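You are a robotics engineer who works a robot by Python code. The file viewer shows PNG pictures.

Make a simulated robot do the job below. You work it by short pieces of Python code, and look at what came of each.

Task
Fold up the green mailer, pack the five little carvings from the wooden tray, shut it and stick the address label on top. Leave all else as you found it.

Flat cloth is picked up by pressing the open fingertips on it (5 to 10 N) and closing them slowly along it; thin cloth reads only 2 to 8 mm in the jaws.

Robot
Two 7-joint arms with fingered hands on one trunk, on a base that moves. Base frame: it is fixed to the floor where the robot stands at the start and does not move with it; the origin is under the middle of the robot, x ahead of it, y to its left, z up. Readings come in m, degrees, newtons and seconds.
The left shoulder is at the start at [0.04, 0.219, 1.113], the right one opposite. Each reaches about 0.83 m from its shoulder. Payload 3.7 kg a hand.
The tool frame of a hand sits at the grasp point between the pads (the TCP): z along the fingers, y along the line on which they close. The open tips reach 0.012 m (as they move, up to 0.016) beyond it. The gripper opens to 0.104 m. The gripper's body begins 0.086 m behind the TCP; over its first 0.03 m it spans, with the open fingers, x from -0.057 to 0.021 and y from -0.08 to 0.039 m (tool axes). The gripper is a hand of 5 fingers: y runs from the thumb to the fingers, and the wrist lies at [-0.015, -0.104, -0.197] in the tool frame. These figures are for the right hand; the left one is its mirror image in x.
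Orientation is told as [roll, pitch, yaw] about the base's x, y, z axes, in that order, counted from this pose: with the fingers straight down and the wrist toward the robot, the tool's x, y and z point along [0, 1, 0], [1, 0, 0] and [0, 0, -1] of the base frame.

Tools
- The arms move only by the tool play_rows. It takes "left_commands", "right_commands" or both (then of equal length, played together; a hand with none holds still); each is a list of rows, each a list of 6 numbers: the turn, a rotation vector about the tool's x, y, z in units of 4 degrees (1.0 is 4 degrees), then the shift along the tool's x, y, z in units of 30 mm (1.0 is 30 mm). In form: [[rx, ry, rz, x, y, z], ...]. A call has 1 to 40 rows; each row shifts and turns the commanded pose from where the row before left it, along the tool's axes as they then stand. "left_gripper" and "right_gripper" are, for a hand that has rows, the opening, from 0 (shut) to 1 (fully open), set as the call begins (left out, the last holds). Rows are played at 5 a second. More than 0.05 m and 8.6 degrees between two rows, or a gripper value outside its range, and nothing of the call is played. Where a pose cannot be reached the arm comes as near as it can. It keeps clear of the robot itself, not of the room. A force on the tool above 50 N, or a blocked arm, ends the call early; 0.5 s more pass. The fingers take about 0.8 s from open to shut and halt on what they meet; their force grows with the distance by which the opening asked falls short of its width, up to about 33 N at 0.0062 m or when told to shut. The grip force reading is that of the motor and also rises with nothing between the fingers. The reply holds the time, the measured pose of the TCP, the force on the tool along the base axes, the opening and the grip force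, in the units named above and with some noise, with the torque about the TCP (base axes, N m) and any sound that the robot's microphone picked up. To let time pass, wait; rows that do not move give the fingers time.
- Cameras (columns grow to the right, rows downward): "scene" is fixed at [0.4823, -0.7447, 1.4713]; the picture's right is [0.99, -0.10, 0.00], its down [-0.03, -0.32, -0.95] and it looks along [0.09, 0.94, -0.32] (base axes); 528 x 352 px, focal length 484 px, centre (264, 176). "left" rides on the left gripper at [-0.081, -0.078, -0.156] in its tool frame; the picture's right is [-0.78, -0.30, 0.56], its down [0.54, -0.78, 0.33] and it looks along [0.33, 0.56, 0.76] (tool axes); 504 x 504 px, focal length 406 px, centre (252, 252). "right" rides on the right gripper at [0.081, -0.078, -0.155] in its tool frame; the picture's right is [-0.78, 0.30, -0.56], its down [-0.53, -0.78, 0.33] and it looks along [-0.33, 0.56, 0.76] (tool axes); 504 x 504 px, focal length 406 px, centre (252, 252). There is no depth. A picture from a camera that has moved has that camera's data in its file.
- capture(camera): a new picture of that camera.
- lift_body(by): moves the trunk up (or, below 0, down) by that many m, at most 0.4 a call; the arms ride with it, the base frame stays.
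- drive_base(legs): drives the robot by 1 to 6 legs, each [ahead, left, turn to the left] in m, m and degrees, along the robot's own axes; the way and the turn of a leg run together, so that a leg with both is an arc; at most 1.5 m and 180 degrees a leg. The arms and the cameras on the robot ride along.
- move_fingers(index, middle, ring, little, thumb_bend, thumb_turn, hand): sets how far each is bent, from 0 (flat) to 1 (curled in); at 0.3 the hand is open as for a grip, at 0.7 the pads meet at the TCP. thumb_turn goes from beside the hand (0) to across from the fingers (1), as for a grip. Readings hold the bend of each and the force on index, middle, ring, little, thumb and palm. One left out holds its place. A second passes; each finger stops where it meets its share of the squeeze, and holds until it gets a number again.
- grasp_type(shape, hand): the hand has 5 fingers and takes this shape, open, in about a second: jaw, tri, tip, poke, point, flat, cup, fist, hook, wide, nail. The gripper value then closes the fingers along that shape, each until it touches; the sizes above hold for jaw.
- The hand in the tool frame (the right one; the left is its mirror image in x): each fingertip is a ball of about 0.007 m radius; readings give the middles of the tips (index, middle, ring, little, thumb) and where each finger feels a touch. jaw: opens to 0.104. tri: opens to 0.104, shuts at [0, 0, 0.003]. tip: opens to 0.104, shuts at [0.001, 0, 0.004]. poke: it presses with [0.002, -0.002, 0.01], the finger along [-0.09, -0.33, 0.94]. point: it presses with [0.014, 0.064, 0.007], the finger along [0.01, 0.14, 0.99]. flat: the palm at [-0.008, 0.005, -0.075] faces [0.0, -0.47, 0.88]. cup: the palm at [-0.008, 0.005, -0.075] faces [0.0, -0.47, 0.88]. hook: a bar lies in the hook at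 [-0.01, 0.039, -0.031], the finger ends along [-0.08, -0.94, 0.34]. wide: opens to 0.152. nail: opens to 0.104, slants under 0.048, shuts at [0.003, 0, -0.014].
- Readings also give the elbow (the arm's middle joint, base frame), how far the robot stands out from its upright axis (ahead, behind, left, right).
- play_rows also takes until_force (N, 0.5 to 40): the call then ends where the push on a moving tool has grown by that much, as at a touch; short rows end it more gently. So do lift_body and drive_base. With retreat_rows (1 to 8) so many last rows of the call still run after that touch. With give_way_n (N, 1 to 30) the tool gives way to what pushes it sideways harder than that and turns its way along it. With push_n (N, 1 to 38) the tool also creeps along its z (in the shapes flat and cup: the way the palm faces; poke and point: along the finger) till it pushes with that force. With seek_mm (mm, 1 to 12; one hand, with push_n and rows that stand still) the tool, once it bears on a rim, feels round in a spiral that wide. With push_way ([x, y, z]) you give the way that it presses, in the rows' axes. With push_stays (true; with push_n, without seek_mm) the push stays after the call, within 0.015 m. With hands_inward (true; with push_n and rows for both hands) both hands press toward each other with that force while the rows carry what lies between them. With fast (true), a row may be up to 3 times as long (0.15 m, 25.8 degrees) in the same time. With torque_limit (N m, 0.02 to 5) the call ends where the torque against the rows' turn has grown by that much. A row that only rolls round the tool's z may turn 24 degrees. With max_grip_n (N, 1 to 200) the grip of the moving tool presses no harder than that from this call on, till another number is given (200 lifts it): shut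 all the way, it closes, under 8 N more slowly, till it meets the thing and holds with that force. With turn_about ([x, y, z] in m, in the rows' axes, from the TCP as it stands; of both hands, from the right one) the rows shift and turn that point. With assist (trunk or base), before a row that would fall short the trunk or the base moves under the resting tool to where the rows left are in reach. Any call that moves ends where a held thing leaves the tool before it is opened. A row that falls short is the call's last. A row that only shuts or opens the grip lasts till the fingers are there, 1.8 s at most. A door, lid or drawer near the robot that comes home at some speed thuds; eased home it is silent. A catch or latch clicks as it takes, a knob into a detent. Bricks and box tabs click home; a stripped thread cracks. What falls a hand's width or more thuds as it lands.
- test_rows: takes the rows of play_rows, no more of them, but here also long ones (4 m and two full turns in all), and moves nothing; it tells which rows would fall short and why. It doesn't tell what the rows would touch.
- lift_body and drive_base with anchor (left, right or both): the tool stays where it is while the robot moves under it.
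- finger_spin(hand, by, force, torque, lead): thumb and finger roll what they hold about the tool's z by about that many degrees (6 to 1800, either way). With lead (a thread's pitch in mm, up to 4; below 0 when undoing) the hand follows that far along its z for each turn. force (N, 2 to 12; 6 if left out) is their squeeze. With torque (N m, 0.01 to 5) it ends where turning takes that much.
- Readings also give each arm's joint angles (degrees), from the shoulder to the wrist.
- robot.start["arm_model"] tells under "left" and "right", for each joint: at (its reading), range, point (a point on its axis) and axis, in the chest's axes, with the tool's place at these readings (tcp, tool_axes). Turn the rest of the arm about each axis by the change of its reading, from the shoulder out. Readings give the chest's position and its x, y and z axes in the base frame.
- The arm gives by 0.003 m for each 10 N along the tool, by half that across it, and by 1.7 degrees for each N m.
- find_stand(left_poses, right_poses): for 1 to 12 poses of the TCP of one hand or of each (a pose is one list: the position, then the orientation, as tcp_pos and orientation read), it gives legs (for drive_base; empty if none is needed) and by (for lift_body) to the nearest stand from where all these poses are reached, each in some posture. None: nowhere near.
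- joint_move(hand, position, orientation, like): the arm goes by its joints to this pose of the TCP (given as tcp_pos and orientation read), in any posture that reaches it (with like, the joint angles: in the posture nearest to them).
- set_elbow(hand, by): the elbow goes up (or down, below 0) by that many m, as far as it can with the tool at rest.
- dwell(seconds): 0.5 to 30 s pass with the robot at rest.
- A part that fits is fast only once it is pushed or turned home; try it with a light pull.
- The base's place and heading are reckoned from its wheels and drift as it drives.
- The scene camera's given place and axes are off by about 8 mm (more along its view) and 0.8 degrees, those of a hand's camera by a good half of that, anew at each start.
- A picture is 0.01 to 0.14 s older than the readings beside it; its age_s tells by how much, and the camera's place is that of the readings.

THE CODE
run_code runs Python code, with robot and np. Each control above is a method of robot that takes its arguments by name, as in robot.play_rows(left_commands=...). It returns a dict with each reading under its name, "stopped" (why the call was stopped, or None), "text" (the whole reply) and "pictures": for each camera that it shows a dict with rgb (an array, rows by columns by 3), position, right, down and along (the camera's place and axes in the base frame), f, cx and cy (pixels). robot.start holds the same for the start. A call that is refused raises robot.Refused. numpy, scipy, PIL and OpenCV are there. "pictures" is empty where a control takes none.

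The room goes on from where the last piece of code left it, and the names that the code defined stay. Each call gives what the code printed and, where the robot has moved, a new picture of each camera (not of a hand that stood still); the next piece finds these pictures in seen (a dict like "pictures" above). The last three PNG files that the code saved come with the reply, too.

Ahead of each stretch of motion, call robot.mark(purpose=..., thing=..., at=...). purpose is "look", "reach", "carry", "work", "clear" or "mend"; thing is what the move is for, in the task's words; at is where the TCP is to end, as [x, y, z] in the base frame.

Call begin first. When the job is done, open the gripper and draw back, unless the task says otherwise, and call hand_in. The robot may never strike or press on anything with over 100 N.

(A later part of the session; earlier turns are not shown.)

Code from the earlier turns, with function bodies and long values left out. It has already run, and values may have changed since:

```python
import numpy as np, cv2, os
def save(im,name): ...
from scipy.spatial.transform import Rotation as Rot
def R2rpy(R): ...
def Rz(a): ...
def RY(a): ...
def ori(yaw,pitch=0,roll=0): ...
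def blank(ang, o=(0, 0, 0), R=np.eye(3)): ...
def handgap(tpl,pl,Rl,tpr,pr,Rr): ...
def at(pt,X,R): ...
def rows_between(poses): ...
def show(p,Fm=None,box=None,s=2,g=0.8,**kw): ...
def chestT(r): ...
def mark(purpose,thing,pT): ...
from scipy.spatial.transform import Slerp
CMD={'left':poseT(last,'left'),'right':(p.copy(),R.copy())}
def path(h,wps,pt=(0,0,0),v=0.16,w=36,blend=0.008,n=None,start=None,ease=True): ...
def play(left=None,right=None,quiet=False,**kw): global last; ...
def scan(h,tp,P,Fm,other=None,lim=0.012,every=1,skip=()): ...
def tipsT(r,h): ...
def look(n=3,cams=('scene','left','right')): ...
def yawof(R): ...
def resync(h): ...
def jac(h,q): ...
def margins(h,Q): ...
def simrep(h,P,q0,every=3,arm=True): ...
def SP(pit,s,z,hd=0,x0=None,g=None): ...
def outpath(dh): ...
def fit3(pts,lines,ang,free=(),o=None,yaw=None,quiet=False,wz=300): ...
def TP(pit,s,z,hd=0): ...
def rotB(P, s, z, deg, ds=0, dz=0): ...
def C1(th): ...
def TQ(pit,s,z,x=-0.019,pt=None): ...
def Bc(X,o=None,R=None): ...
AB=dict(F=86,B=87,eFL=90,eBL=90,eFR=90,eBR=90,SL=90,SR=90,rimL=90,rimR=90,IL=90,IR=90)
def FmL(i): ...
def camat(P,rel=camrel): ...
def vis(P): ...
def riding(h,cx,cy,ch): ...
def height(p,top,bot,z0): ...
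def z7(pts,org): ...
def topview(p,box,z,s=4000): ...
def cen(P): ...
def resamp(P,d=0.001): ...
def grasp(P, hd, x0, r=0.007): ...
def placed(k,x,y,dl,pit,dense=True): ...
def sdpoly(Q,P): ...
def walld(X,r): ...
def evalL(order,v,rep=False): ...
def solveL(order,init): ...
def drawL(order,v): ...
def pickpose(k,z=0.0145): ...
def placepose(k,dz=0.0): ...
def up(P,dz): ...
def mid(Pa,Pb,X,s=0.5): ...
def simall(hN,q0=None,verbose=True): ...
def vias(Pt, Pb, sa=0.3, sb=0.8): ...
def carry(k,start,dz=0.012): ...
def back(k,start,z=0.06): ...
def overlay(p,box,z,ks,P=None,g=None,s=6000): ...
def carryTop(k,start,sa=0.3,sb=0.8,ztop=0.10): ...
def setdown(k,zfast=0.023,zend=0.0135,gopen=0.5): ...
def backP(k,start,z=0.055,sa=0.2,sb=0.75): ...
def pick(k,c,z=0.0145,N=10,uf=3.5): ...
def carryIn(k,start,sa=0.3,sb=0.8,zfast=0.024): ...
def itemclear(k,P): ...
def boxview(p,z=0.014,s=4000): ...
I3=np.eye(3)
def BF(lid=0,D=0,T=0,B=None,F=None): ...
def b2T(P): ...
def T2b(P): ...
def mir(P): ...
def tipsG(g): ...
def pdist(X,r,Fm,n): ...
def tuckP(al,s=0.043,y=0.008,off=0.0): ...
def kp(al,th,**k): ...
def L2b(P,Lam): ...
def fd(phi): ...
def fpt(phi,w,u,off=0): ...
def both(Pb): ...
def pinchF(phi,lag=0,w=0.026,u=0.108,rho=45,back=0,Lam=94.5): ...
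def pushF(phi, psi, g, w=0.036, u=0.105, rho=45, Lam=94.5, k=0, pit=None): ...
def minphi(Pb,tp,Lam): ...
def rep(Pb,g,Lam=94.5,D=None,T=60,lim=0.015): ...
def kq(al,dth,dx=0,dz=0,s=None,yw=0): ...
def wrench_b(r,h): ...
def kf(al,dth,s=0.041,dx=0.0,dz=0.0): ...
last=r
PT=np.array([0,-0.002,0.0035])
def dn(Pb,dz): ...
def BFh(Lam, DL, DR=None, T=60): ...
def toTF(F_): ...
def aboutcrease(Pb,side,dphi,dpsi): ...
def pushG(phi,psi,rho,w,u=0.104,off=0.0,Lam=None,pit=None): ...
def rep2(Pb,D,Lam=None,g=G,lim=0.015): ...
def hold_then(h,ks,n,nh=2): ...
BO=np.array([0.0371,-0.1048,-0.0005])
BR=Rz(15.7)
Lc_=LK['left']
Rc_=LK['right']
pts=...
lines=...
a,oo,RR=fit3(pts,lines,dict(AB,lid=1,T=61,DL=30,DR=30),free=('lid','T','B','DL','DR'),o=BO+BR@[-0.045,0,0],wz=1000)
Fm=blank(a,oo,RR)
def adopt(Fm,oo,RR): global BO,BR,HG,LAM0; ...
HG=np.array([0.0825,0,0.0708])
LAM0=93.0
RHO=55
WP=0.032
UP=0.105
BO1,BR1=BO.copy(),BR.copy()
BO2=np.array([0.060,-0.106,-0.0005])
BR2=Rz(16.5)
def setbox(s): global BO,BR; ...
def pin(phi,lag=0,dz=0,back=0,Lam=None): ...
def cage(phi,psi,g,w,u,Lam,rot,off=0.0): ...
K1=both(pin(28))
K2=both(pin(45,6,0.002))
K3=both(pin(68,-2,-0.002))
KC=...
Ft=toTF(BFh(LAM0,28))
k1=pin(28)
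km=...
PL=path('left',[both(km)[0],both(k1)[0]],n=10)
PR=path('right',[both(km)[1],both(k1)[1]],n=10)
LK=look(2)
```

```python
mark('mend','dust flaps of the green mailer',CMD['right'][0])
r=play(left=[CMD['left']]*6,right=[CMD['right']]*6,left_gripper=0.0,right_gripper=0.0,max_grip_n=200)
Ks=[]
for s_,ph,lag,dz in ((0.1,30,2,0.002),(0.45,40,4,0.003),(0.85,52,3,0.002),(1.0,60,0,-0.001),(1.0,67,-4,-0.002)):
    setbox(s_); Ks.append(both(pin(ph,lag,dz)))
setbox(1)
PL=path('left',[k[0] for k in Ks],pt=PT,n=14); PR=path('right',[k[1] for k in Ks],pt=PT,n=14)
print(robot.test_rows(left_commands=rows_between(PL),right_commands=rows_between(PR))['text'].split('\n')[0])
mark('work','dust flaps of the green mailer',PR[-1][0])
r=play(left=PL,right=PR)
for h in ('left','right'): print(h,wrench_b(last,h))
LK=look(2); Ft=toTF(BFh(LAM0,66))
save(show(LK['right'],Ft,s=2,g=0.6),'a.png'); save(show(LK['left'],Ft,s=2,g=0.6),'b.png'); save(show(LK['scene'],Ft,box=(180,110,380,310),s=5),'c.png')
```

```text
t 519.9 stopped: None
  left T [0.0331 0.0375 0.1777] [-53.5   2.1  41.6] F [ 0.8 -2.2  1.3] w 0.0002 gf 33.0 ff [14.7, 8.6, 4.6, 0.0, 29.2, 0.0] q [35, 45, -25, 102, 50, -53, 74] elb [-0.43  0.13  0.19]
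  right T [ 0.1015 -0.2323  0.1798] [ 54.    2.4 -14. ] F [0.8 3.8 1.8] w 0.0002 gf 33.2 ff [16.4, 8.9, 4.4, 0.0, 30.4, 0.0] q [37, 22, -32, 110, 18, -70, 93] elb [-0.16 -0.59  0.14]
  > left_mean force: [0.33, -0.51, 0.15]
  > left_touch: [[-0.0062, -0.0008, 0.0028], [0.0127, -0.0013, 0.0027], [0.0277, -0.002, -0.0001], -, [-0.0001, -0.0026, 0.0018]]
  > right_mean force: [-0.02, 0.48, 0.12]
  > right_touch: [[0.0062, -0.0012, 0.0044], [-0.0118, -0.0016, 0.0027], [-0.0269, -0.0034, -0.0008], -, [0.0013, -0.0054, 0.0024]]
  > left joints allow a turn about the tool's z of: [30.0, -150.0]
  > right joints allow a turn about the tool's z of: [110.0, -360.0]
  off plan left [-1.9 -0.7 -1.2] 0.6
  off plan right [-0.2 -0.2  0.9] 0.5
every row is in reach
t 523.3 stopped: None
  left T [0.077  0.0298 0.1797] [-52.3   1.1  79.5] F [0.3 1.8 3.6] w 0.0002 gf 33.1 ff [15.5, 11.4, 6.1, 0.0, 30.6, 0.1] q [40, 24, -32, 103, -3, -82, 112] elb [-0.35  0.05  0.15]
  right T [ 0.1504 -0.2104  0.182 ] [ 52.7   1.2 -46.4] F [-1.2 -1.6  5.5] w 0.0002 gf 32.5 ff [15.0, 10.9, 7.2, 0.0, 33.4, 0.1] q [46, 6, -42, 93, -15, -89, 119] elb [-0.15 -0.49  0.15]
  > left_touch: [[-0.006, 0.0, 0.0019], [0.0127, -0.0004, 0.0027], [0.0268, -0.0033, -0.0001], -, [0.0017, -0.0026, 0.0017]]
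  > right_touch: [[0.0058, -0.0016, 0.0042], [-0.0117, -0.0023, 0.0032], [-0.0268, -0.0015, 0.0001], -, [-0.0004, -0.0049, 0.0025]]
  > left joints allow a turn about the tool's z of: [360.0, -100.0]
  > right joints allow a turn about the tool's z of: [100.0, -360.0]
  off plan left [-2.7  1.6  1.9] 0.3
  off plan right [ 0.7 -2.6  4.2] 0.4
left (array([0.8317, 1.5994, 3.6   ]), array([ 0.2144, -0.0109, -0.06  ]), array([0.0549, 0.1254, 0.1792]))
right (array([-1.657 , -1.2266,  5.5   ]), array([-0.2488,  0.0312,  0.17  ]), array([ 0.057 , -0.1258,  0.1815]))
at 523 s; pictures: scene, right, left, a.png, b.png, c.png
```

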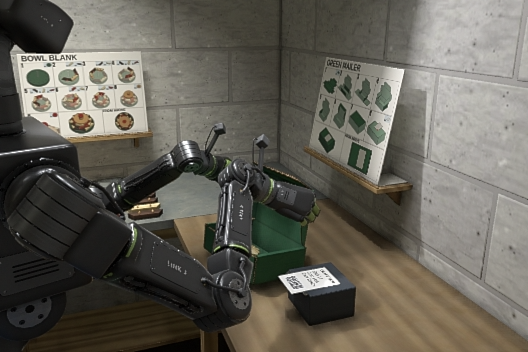

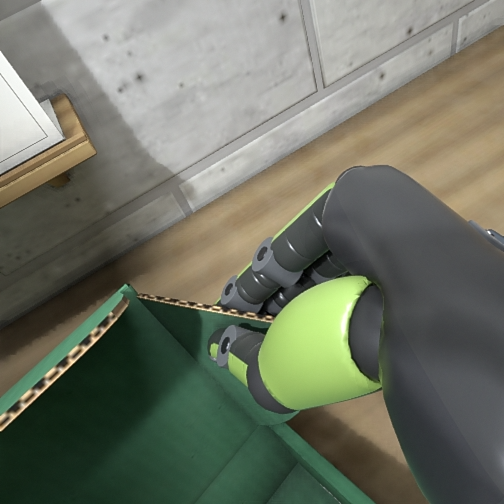

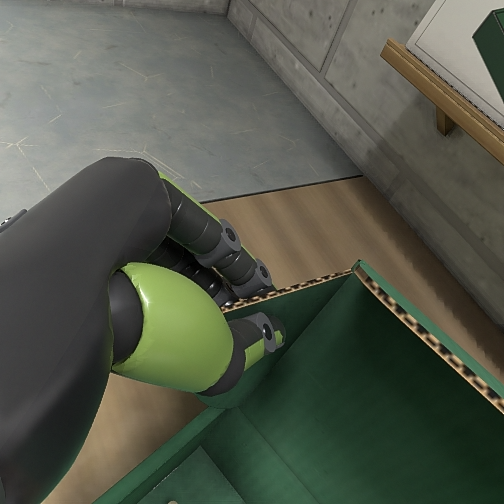

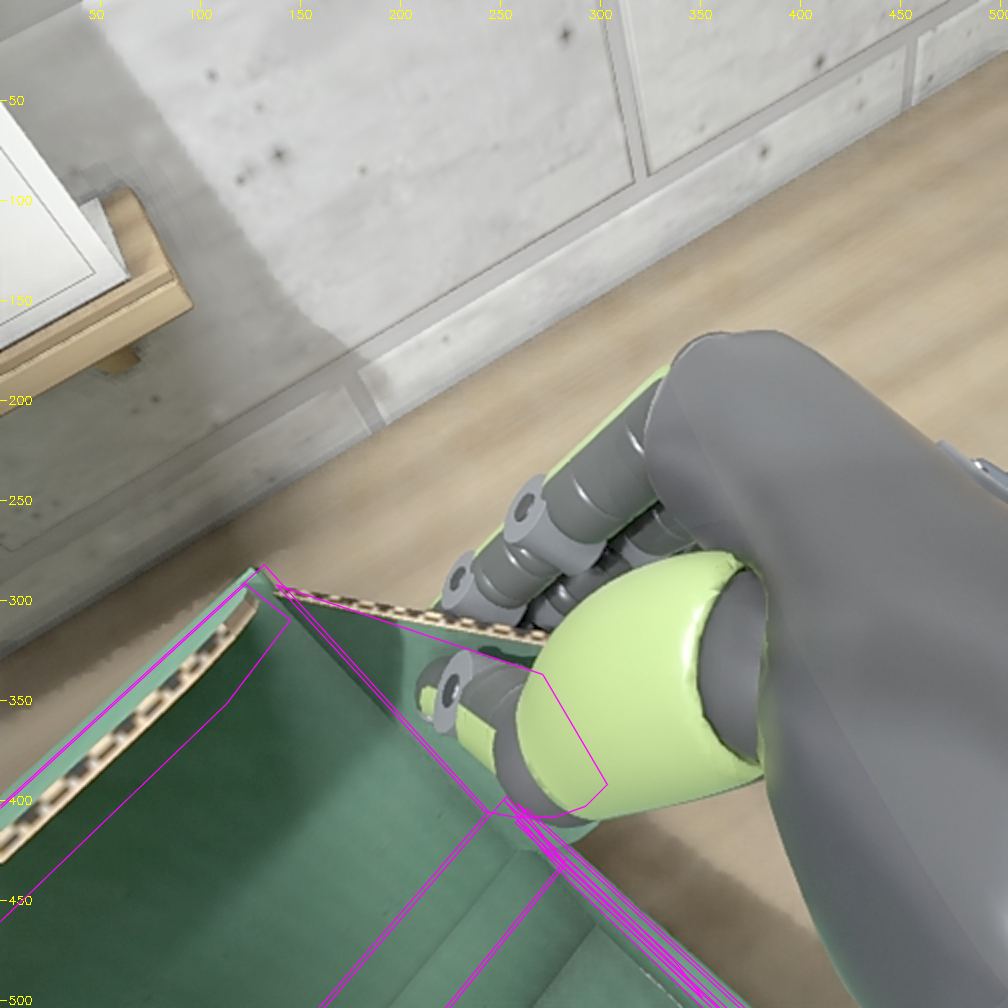

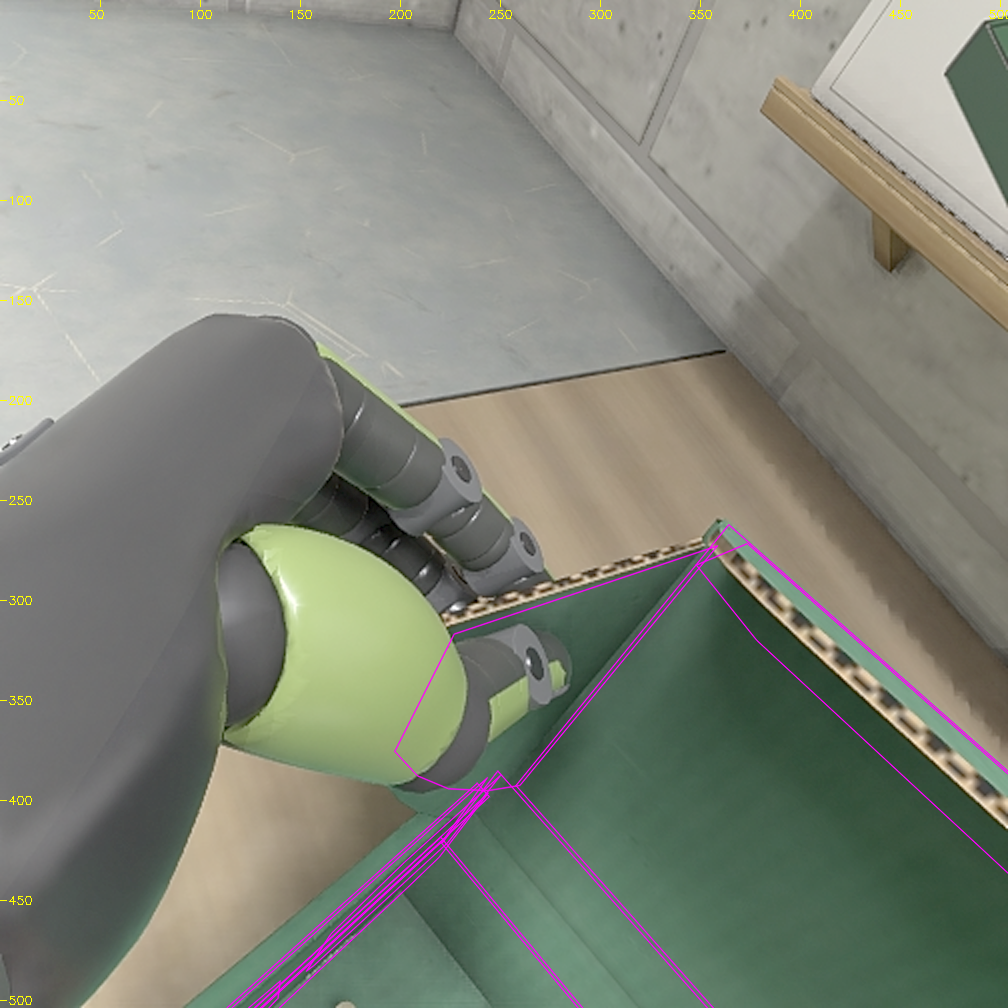

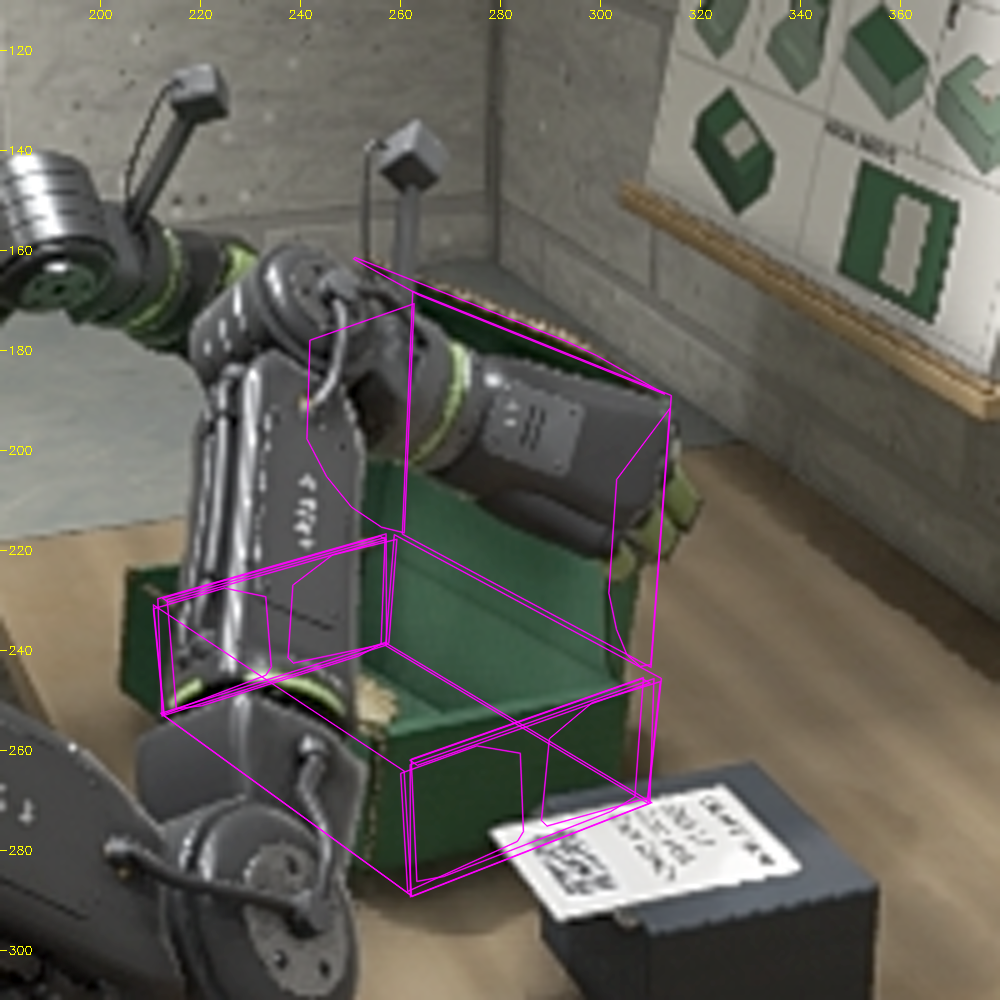

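```python
S=LK['scene']; Lc_=LK['left']; Rc_=LK['right']
save(show(Rc_,None,box=(110,270,390,504),s=5,g=0.5),'a.png'); save(show(Lc_,None,box=(90,250,390,504),s=4.5 if False else 4,g=0.5),'b.png')
pts=[(Rc_,'DR',(0.283,-0.1075),(138,295.5)),(Rc_,'lid',(0.145,-0.1075,0.001),(260,424)),(Rc_,'base',(0.075,-0.1095,0.001),(298,461.5)),
     (Lc_,'DL',(0.283,0.1075),(352,270.5)),(Lc_,'lid',(0.145,0.1075,0.001),(236,406)),(Lc_,'base',(0.075,0.1095,0.001),(200,445)),
     (S,'F',(-0.144,0.1155),(205.2,224)),(S,'F',(-0.076,0.1155),(204.3,247)),(S,'F',(-0.144,-0.1155),(255,257)),(S,'F',(-0.076,-0.1155),(254.3,283.5))]
lines=[(Rc_,'DR',(0.283,-0.1075),(0.263,-0.166),[(270,317.5)]),(Lc_,'DL',(0.283,0.1075),(0.263,0.166),[(226,310)]),
       (Rc_,'base',(0.075,-0.1,0.001),(0.075,0.1,0.001),[(263,502)]),(Lc_,'base',(0.075,-0.1,0.001),(0.075,0.1,0.001),[(245,502)]),
       (Rc_,'T',(0.353,-0.08),(0.353,0.08),[(10,416),(80,350)]),(Lc_,'T',(0.353,-0.08),(0.353,0.08),[(430,340),(495,397)])]
a,oo,RR=fit3(pts,lines,dict(AB,lid=1,T=61,DL=64,DR=64),free=('lid','T','B','DL','DR'),wz=10)
Fm=blank(a,oo,RR); save(show(S,Fm,box=(180,110,380,310),s=5),'c.png')
print('rear edge',[np.round(oo+RR@np.array([0.076,yy,0]),4) for yy in (0.117,-0.117)])
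for h,n in (('left','DL'),('right','DR')):
    Rp,t=Fm[n]; Lc=(tipsT(last,h)-t)@Rp; print(h,'tips u,w,n',np.round(np.c_[Lc[:,0]-0.145,abs(Lc[:,1])-0.1075,Lc[:,2]],4))
```

```text
fit o [ 0.0358 -0.1114  0.0146] yaw,pitch,roll [17.2  7.2  0.3] {'lid': 1.5, 'T': 61.6, 'B': 85.7, 'DL': 66.9, 'DR': 59.0} res [-0.5 -0.4 -1.3  0.8 -1.4 -0.3 -0.5  0.3  0.7  1.4  0.7  0.9 -0.7 -0.  -0.4  0.3  0.3 -0.2 -0.4 -0.2 -0.  -0.   1.6 -0.6  0.5  0.7 -1.  -0.2]
rear edge [array([0.0734, 0.0227, 0.0057]), array([ 0.1423, -0.2009,  0.0044])]
left tips u,w,n [[ 0.1079  0.0245 -0.0086]
 [ 0.0912  0.0339 -0.0089]
 [ 0.0796  0.0451 -0.0093]
 [ 0.0726  0.0613 -0.0105]
 [ 0.1022  0.0297  0.0033]]
right tips u,w,n [[ 0.1104  0.0276 -0.0048]
 [ 0.0944  0.0365 -0.006 ]
 [ 0.083   0.0474 -0.0049]
 [ 0.0755  0.0652 -0.0039]
 [ 0.1049  0.0318  0.0061]]
at 523 s; pictures: a.png, b.png, c.png
```

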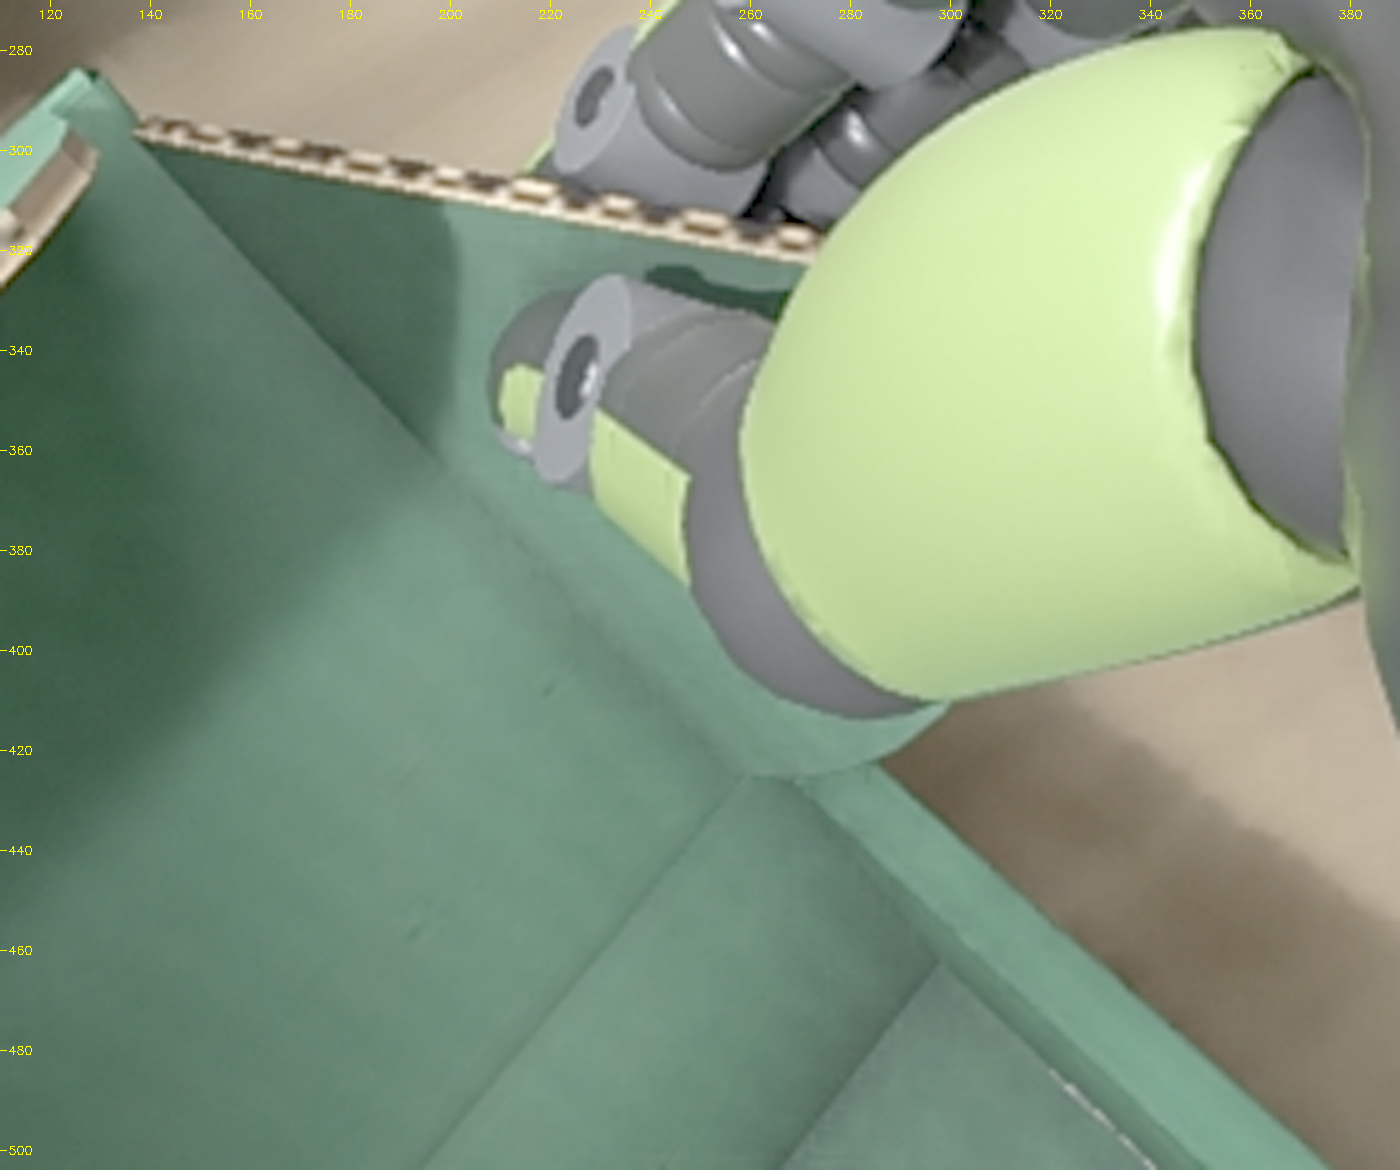

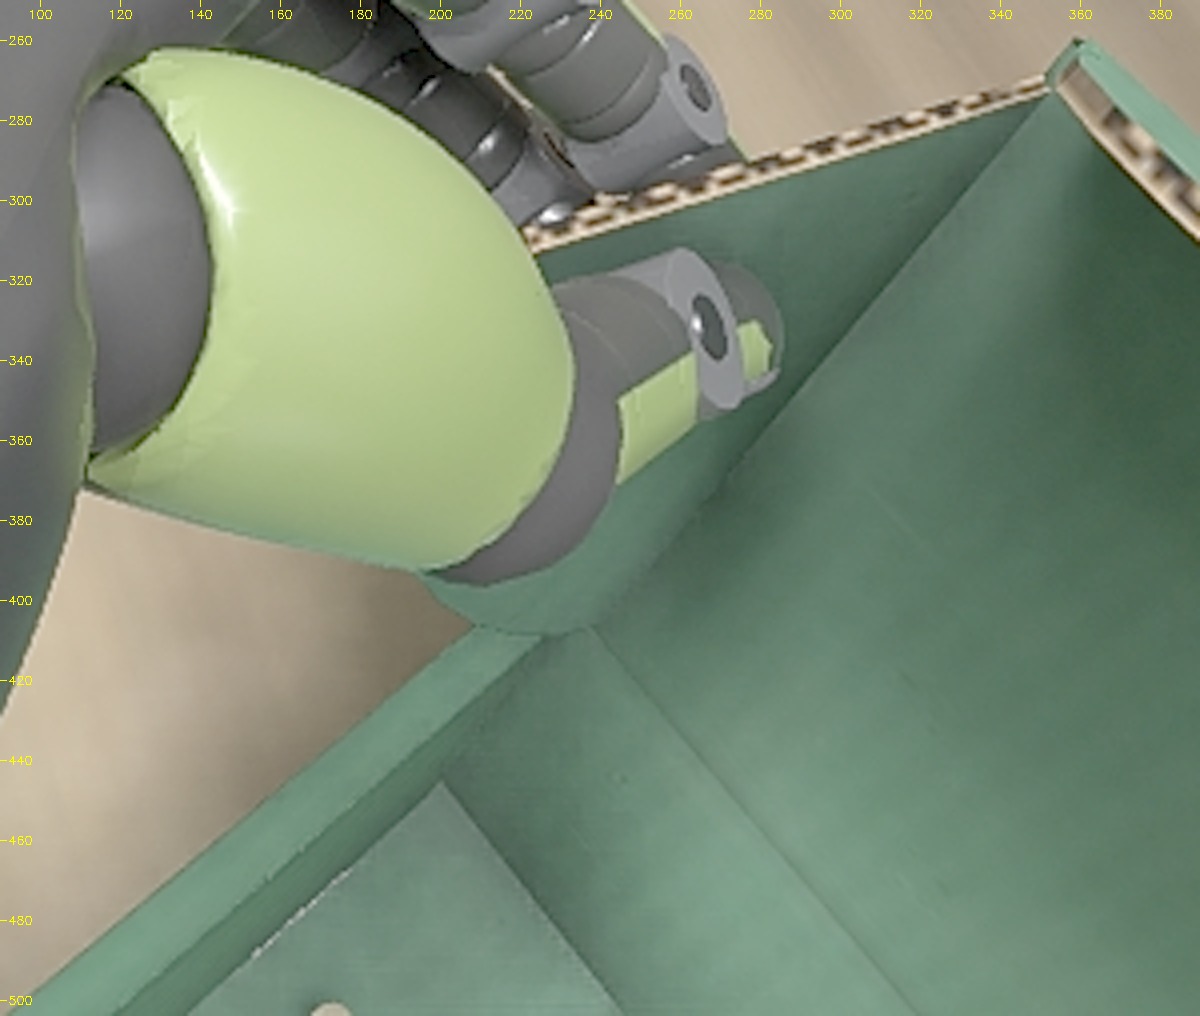

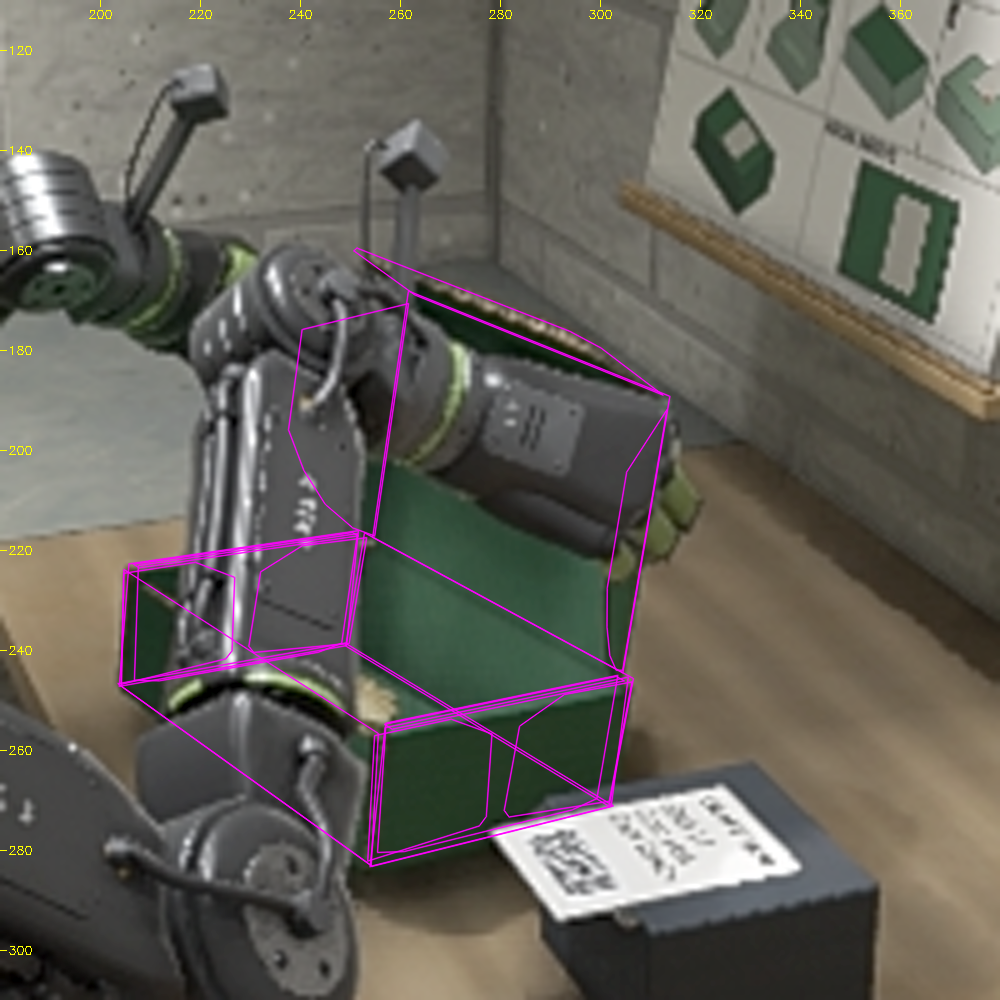

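```python
RE=oo+RR@np.array([0.076,0,0]); RE[2]=-0.001
BR=Rz(17.0); BO=np.array([RE[0],RE[1],-0.0005])-BR@np.array([0.076,0,0]); print(BO)
HG=np.array([0.0815,0,0.0708]); LAM0=92.8
def rollf(P,deg):
    Q=BR@RY(-deg)@BR.T; return (RE+Q@(P[0]-RE),Q@P[1])
EL=aboutcrease(T2b(up(rollf(CMD['left'],8.3),0.0012)),1,6,1); ER=aboutcrease(T2b(up(rollf(CMD['right'],8.3),0.0024)),-1,8,2)
for h,E in (('left',EL),('right',ER)): print(h,E[0],R2rpy(E[1]))
PL=path('left',[b2T(EL)],pt=PT,n=6); PR=path('right',[b2T(ER)],pt=PT,n=6)
print(robot.test_rows(left_commands=rows_between(PL),right_commands=rows_between(PR))['text'].split('\n')[0])
mark('work','dust flaps of the green mailer',PR[-1][0])
r=play(left=PL+[PL[-1]]*2,right=PR+[PR[-1]]*2)
for h in ('left','right'): print(h,wrench_b(last,h))
LK=look(2); Ft=toTF(BFh(LAM0,70))
save(show(LK['right'],Ft,s=2,g=0.55),'a.png'); save(show(LK['left'],Ft,s=2,g=0.55),'b.png'); save(show(LK['scene'],Ft,box=(180,110,380,310),s=5),'c.png')
```

```text
[ 0.0352 -0.1114 -0.0005]
left [0.0566 0.1175 0.1777] [-59.67    -2.5112  63.6009]
right [ 0.0535 -0.1214  0.1787] [ 59.7156  -2.4272 -65.5911]
every row is in reach
t 525.3 stopped: None
  left T [0.0542 0.0196 0.1787] [-59.7  -2.8  80.7] F [-1.4  3.4  1.3] w 0.0002 gf 32.9 ff [17.5, 9.8, 4.4, 0.0, 28.3, 0.0] q [32, 25, -32, 110, -13, -78, 118] elb [-0.38  0.05  0.12]
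  right T [ 0.1241 -0.2144  0.1813] [ 59.6  -2.7 -49. ] F [ 1.2 -3.7  2. ] w 0.0002 gf 33.4 ff [17.2, 10.9, 5.4, 0.0, 30.9, 0.1] q [40, 7, -46, 100, -26, -89, 125] elb [-0.16 -0.5   0.13]
  > left_mean force: [-1.69, 3.32, 1.62]
  > left_touch: [[-0.0064, 0.0022, 0.0046], [0.0077, -0.0007, 0.004], [0.0269, -0.0036, -0.0014], -, [0.0005, -0.0035, 0.0018]]
  > right_mean force: [0.59, -3.42, 1.56]
  > right_touch: [[0.0051, -0.0015, 0.004], [-0.012, -0.002, 0.0026], [-0.0276, -0.0033, -0.0002], -, [0.0004, -0.0045, 0.0016]]
  > left joints allow a turn about the tool's z of: [350.0, -100.0]
  > right joints allow a turn about the tool's z of: [70.0, -360.0]
  off plan left [-0.7  2.   0.5] 0.3
  off plan right [ 2.3 -2.6  2.2] 0.5
left (array([-0.3306,  3.7055,  1.3   ]), array([0.1184, 0.0219, 0.01  ]), array([0.0565, 0.1196, 0.1782]))
right (array([ 0.0898, -3.9105,  2.    ]), array([-0.1576,  0.0485,  0.01  ]), array([ 0.0549, -0.1246,  0.1808]))
at 525 s; pictures: scene, right, left, a.png, b.png, c.png
```

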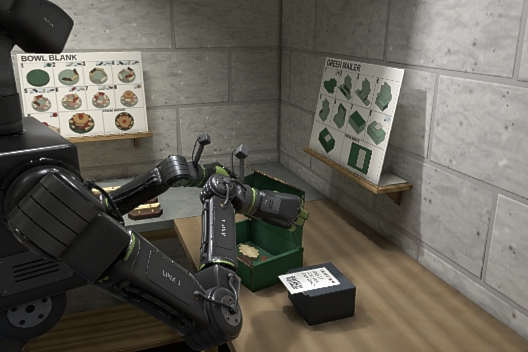

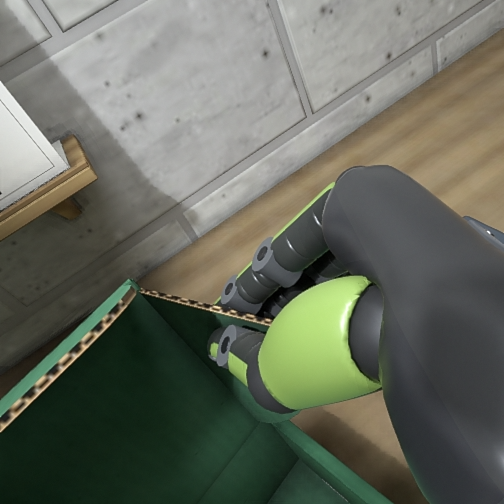

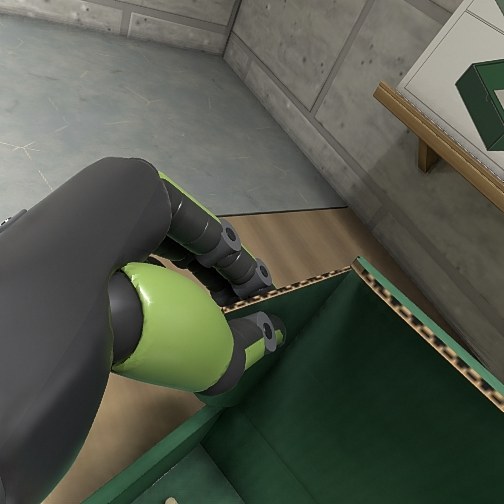

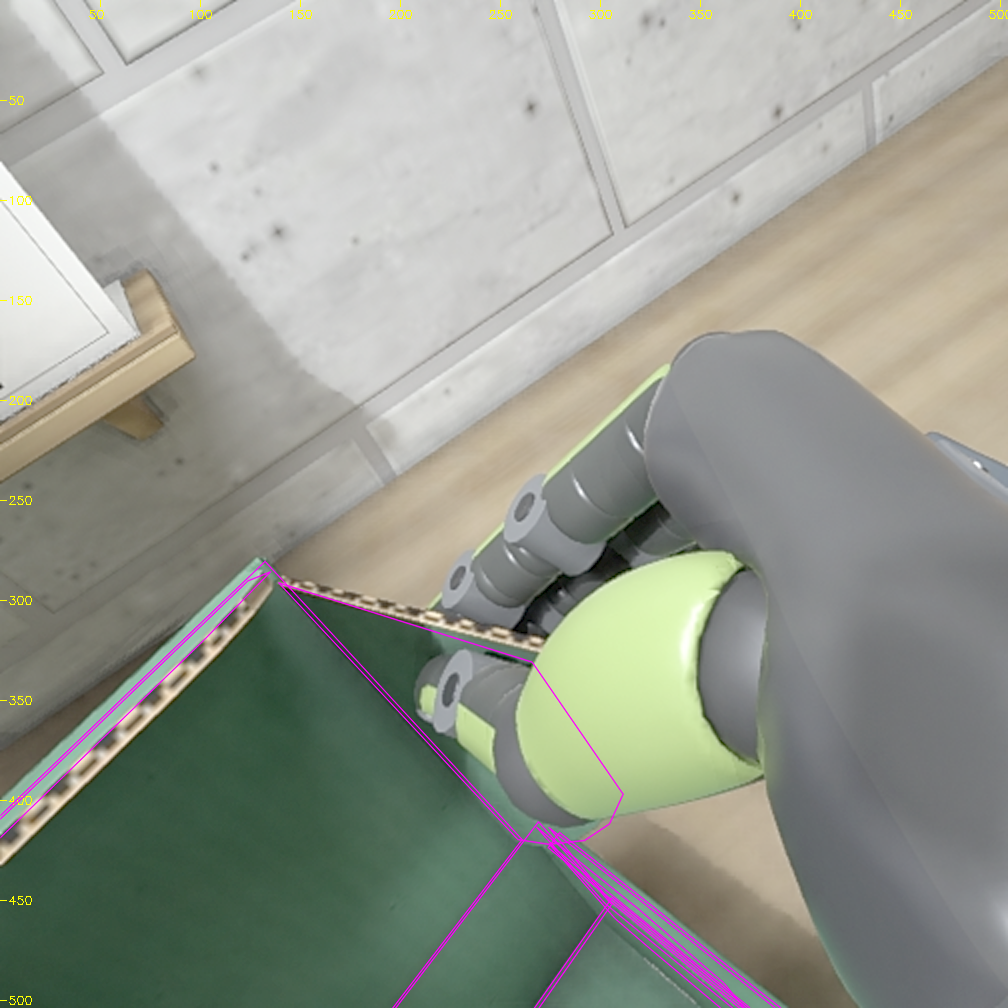

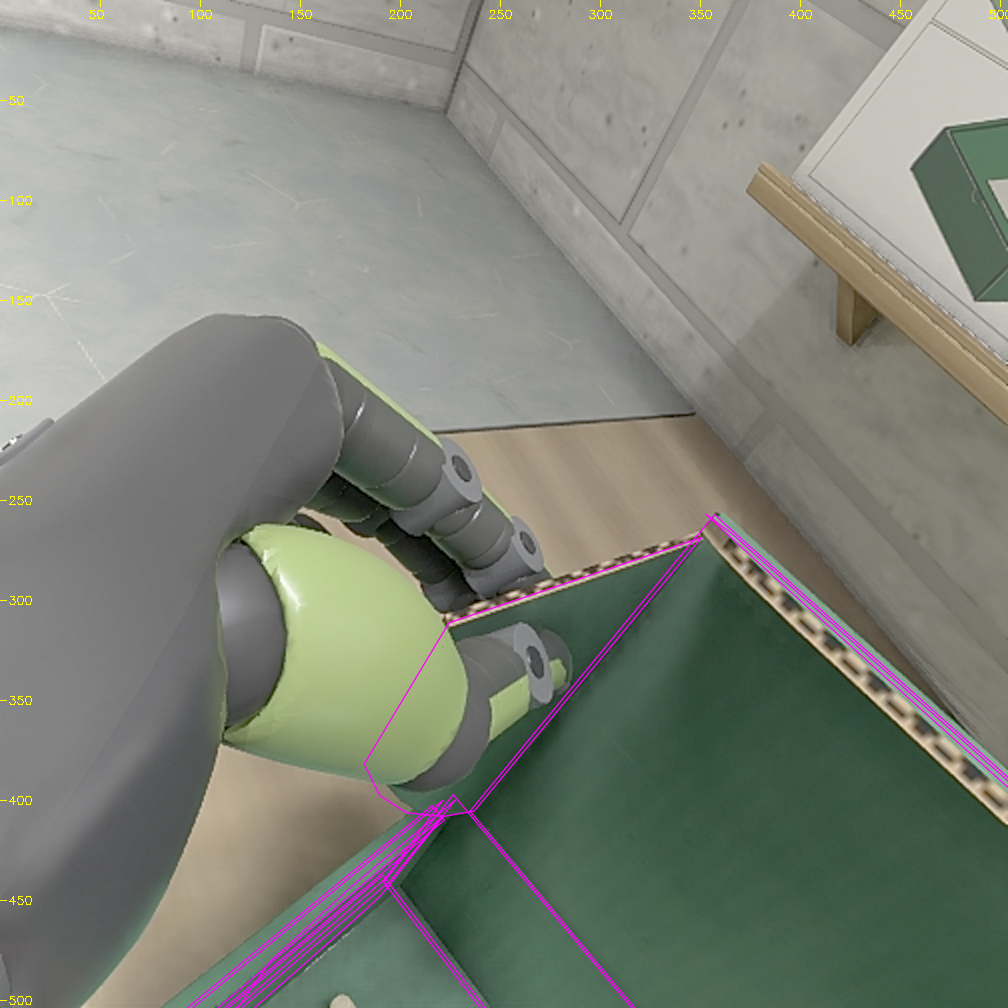

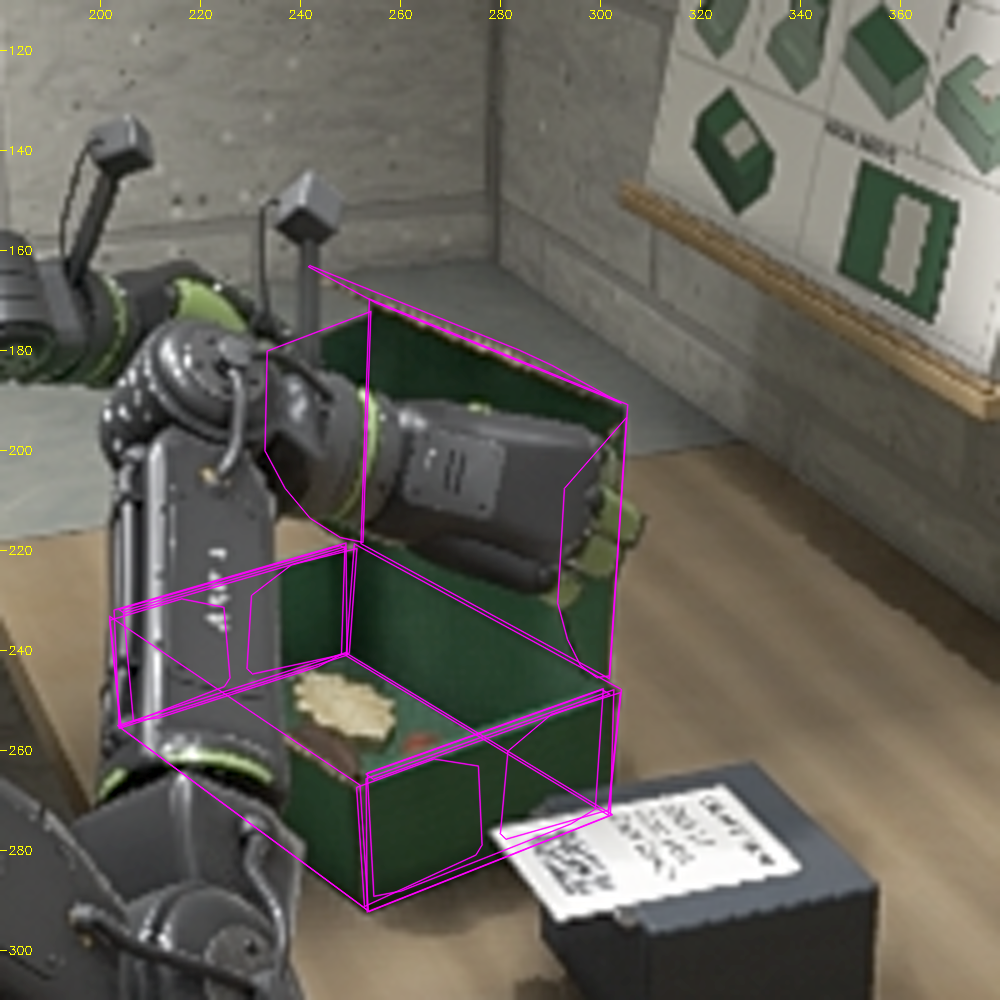

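```python
SIDE={'left':1,'right':-1}
def itip(h,g): return tipsG(g)[0]*([-1,1,1] if h=='left' else 1)
ST0={}
for h in SIDE:
    Pb=T2b(CMD[h]); ST0[h]=(Pb[0]+Pb[1]@np.array(last[h+'_fingertips'][0]),Pb[1]); print(h,last[h+'_fingertips'][0],ST0[h][0])
def cagek(h,dphi,dpsi,g,Lam=None,rot=0,dr=0.0):
    # commanded index position turned about the flap crease (with the tip's roll), then about the lid hinge
    s=SIDE[h]; X,R=ST0[h]; c=L2b((np.array([0,0.1075*s,0.]),I3),LAM0)[0]; ax=RY(LAM0-90)[:,2]*s
    d=X-c; dz=(d@ax)*ax; dp=d-dz; dp=dp*(1-0.006*np.radians(dphi-dpsi)/np.linalg.norm(dp))
    X=c+dz+Rot.from_rotvec(ax*np.radians(dphi)).apply(dp); R=Rot.from_rotvec(ax*np.radians(dpsi)).as_matrix()@R
    if Lam is not None:
        d=RY(Lam-LAM0)@(X-HG); rr=np.hypot(d[0],d[2]); d[[0,2]]*=(1+dr/rr); X=HG+d; R=RY(-rot)@R
    return b2T(at(itip(h,g),X,R))
for dphi,dpsi,g in ((4,0,0.15),(15,-3,0.15),(30,-6,0.31)):
    Lp,Rp_=cagek('left',dphi,dpsi,g),cagek('right',dphi+3,dpsi,g); print(dphi,handgap(tipsG(g)*[-1,1,1],*Lp,tipsG(g),*Rp_)); rep2(T2b(Rp_),68+dphi+3,g=g)
g=0.15
PL=[CMD['left']]+path('left',[cagek('left',10,-1.5,g),cagek('left',15,-3,g)],pt=itip('left',g),n=3,start=cagek('left',4,0,g),ease=False)
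PR=[CMD['right']]+path('right',[cagek('right',12,-1.5,g),cagek('right',18,-3,g)],pt=itip('right',g),n=3,start=cagek('right',5,0,g),ease=False)
print(robot.test_rows(left_commands=rows_between(PL),right_commands=rows_between(PR))['text'].split('\n')[0])
mark('work','dust flaps of the green mailer',PR[-1][0])
r=play(left=PL,right=PR,left_gripper=g,right_gripper=g)
for h in SIDE: print(h,wrench_b(last,h),last[h+'_fingertips'][0])
LK=look(2); Ft=toTF(BFh(LAM0,84))
save(show(LK['right'],Ft,s=2,g=0.55),'a.png'); save(show(LK['left'],Ft,s=2,g=0.55),'b.png'); save(show(LK['scene'],Ft,box=(180,110,380,310),s=5),'c.png')
```

```text
left [-0.0059, 0.0051, 0.0036] [0.0643 0.1192 0.1812]
right [0.0062, 0.0029, 0.0046] [ 0.0611 -0.121   0.1818]
4 (72, 'wrist', 'wrist')
75 {'index': np.float64(-5.2), 'middle': np.float64(-3.0), 'ring': np.float64(0.5), 'thumb': np.float64(16.3), 'palm': np.float64(44.8)} |  | gap 65
15 (85, 'wrist', 'wrist')
86 {'index': np.float64(-5.4), 'middle': np.float64(-1.4), 'ring': np.float64(4.6), 'thumb': np.float64(8.8), 'palm': np.float64(47.7)} |  | gap 77
30 (81, 'wrist', 'wrist')
101 {'index': np.float64(-5.6), 'middle': np.float64(0.4), 'ring': np.float64(9.1), 'thumb': np.float64(14.1), 'palm': np.float64(51.4)} |  | gap 72
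every row is in reach
t 526.6 stopped: None
  left T [0.0524 0.004  0.178 ] [-59.6  -2.6  77.5] F [-1.   2.3  0.6] w 0.0188 gf 0.0 ff [2.3, 0.4, 0.0, 0.0, 0.0, 0.0] q [32, 26, -34, 112, -11, -77, 118] elb [-0.38  0.05  0.13]
  right T [ 0.1127 -0.1964  0.1782] [ 59.6  -2.2 -46. ] F [-0.  -2.9 -1.3] w 0.0249 gf 0.0 ff [2.0, 1.0, 0.1, 0.0, 0.1, 0.0] q [40, 6, -48, 100, -25, -88, 125] elb [-0.17 -0.49  0.13]
  > left_touch: [[-0.0071, 0.0148, 0.0056], [0.0102, 0.011, 0.0065], -, -, -]
  > right_touch: [[0.0075, 0.0145, 0.0037], [-0.0104, 0.0123, 0.0055], -, -, -]
  > left joints allow a turn about the tool's z of: [350.0, -90.0]
  > right joints allow a turn about the tool's z of: [70.0, -360.0]
  off plan left [-1.5  1.9  0.1] 0.3
  off plan right [ 1.9 -1.5 -0.4] 0.4
left (array([-0.2489,  2.4876,  0.6   ]), array([-0.0189, -0.0119,  0.03  ]), array([0.0501, 0.1053, 0.1775])) [-0.0063, 0.0182, 0.0043]
right (array([-0.8496, -2.7583, -1.3   ]), array([ 0.0293,  0.0291, -0.02  ]), array([ 0.0493, -0.104 ,  0.1777])) [0.0064, 0.0209, 0.0027]
at 527 s; pictures: scene, right, left, a.png, b.png, c.png
```

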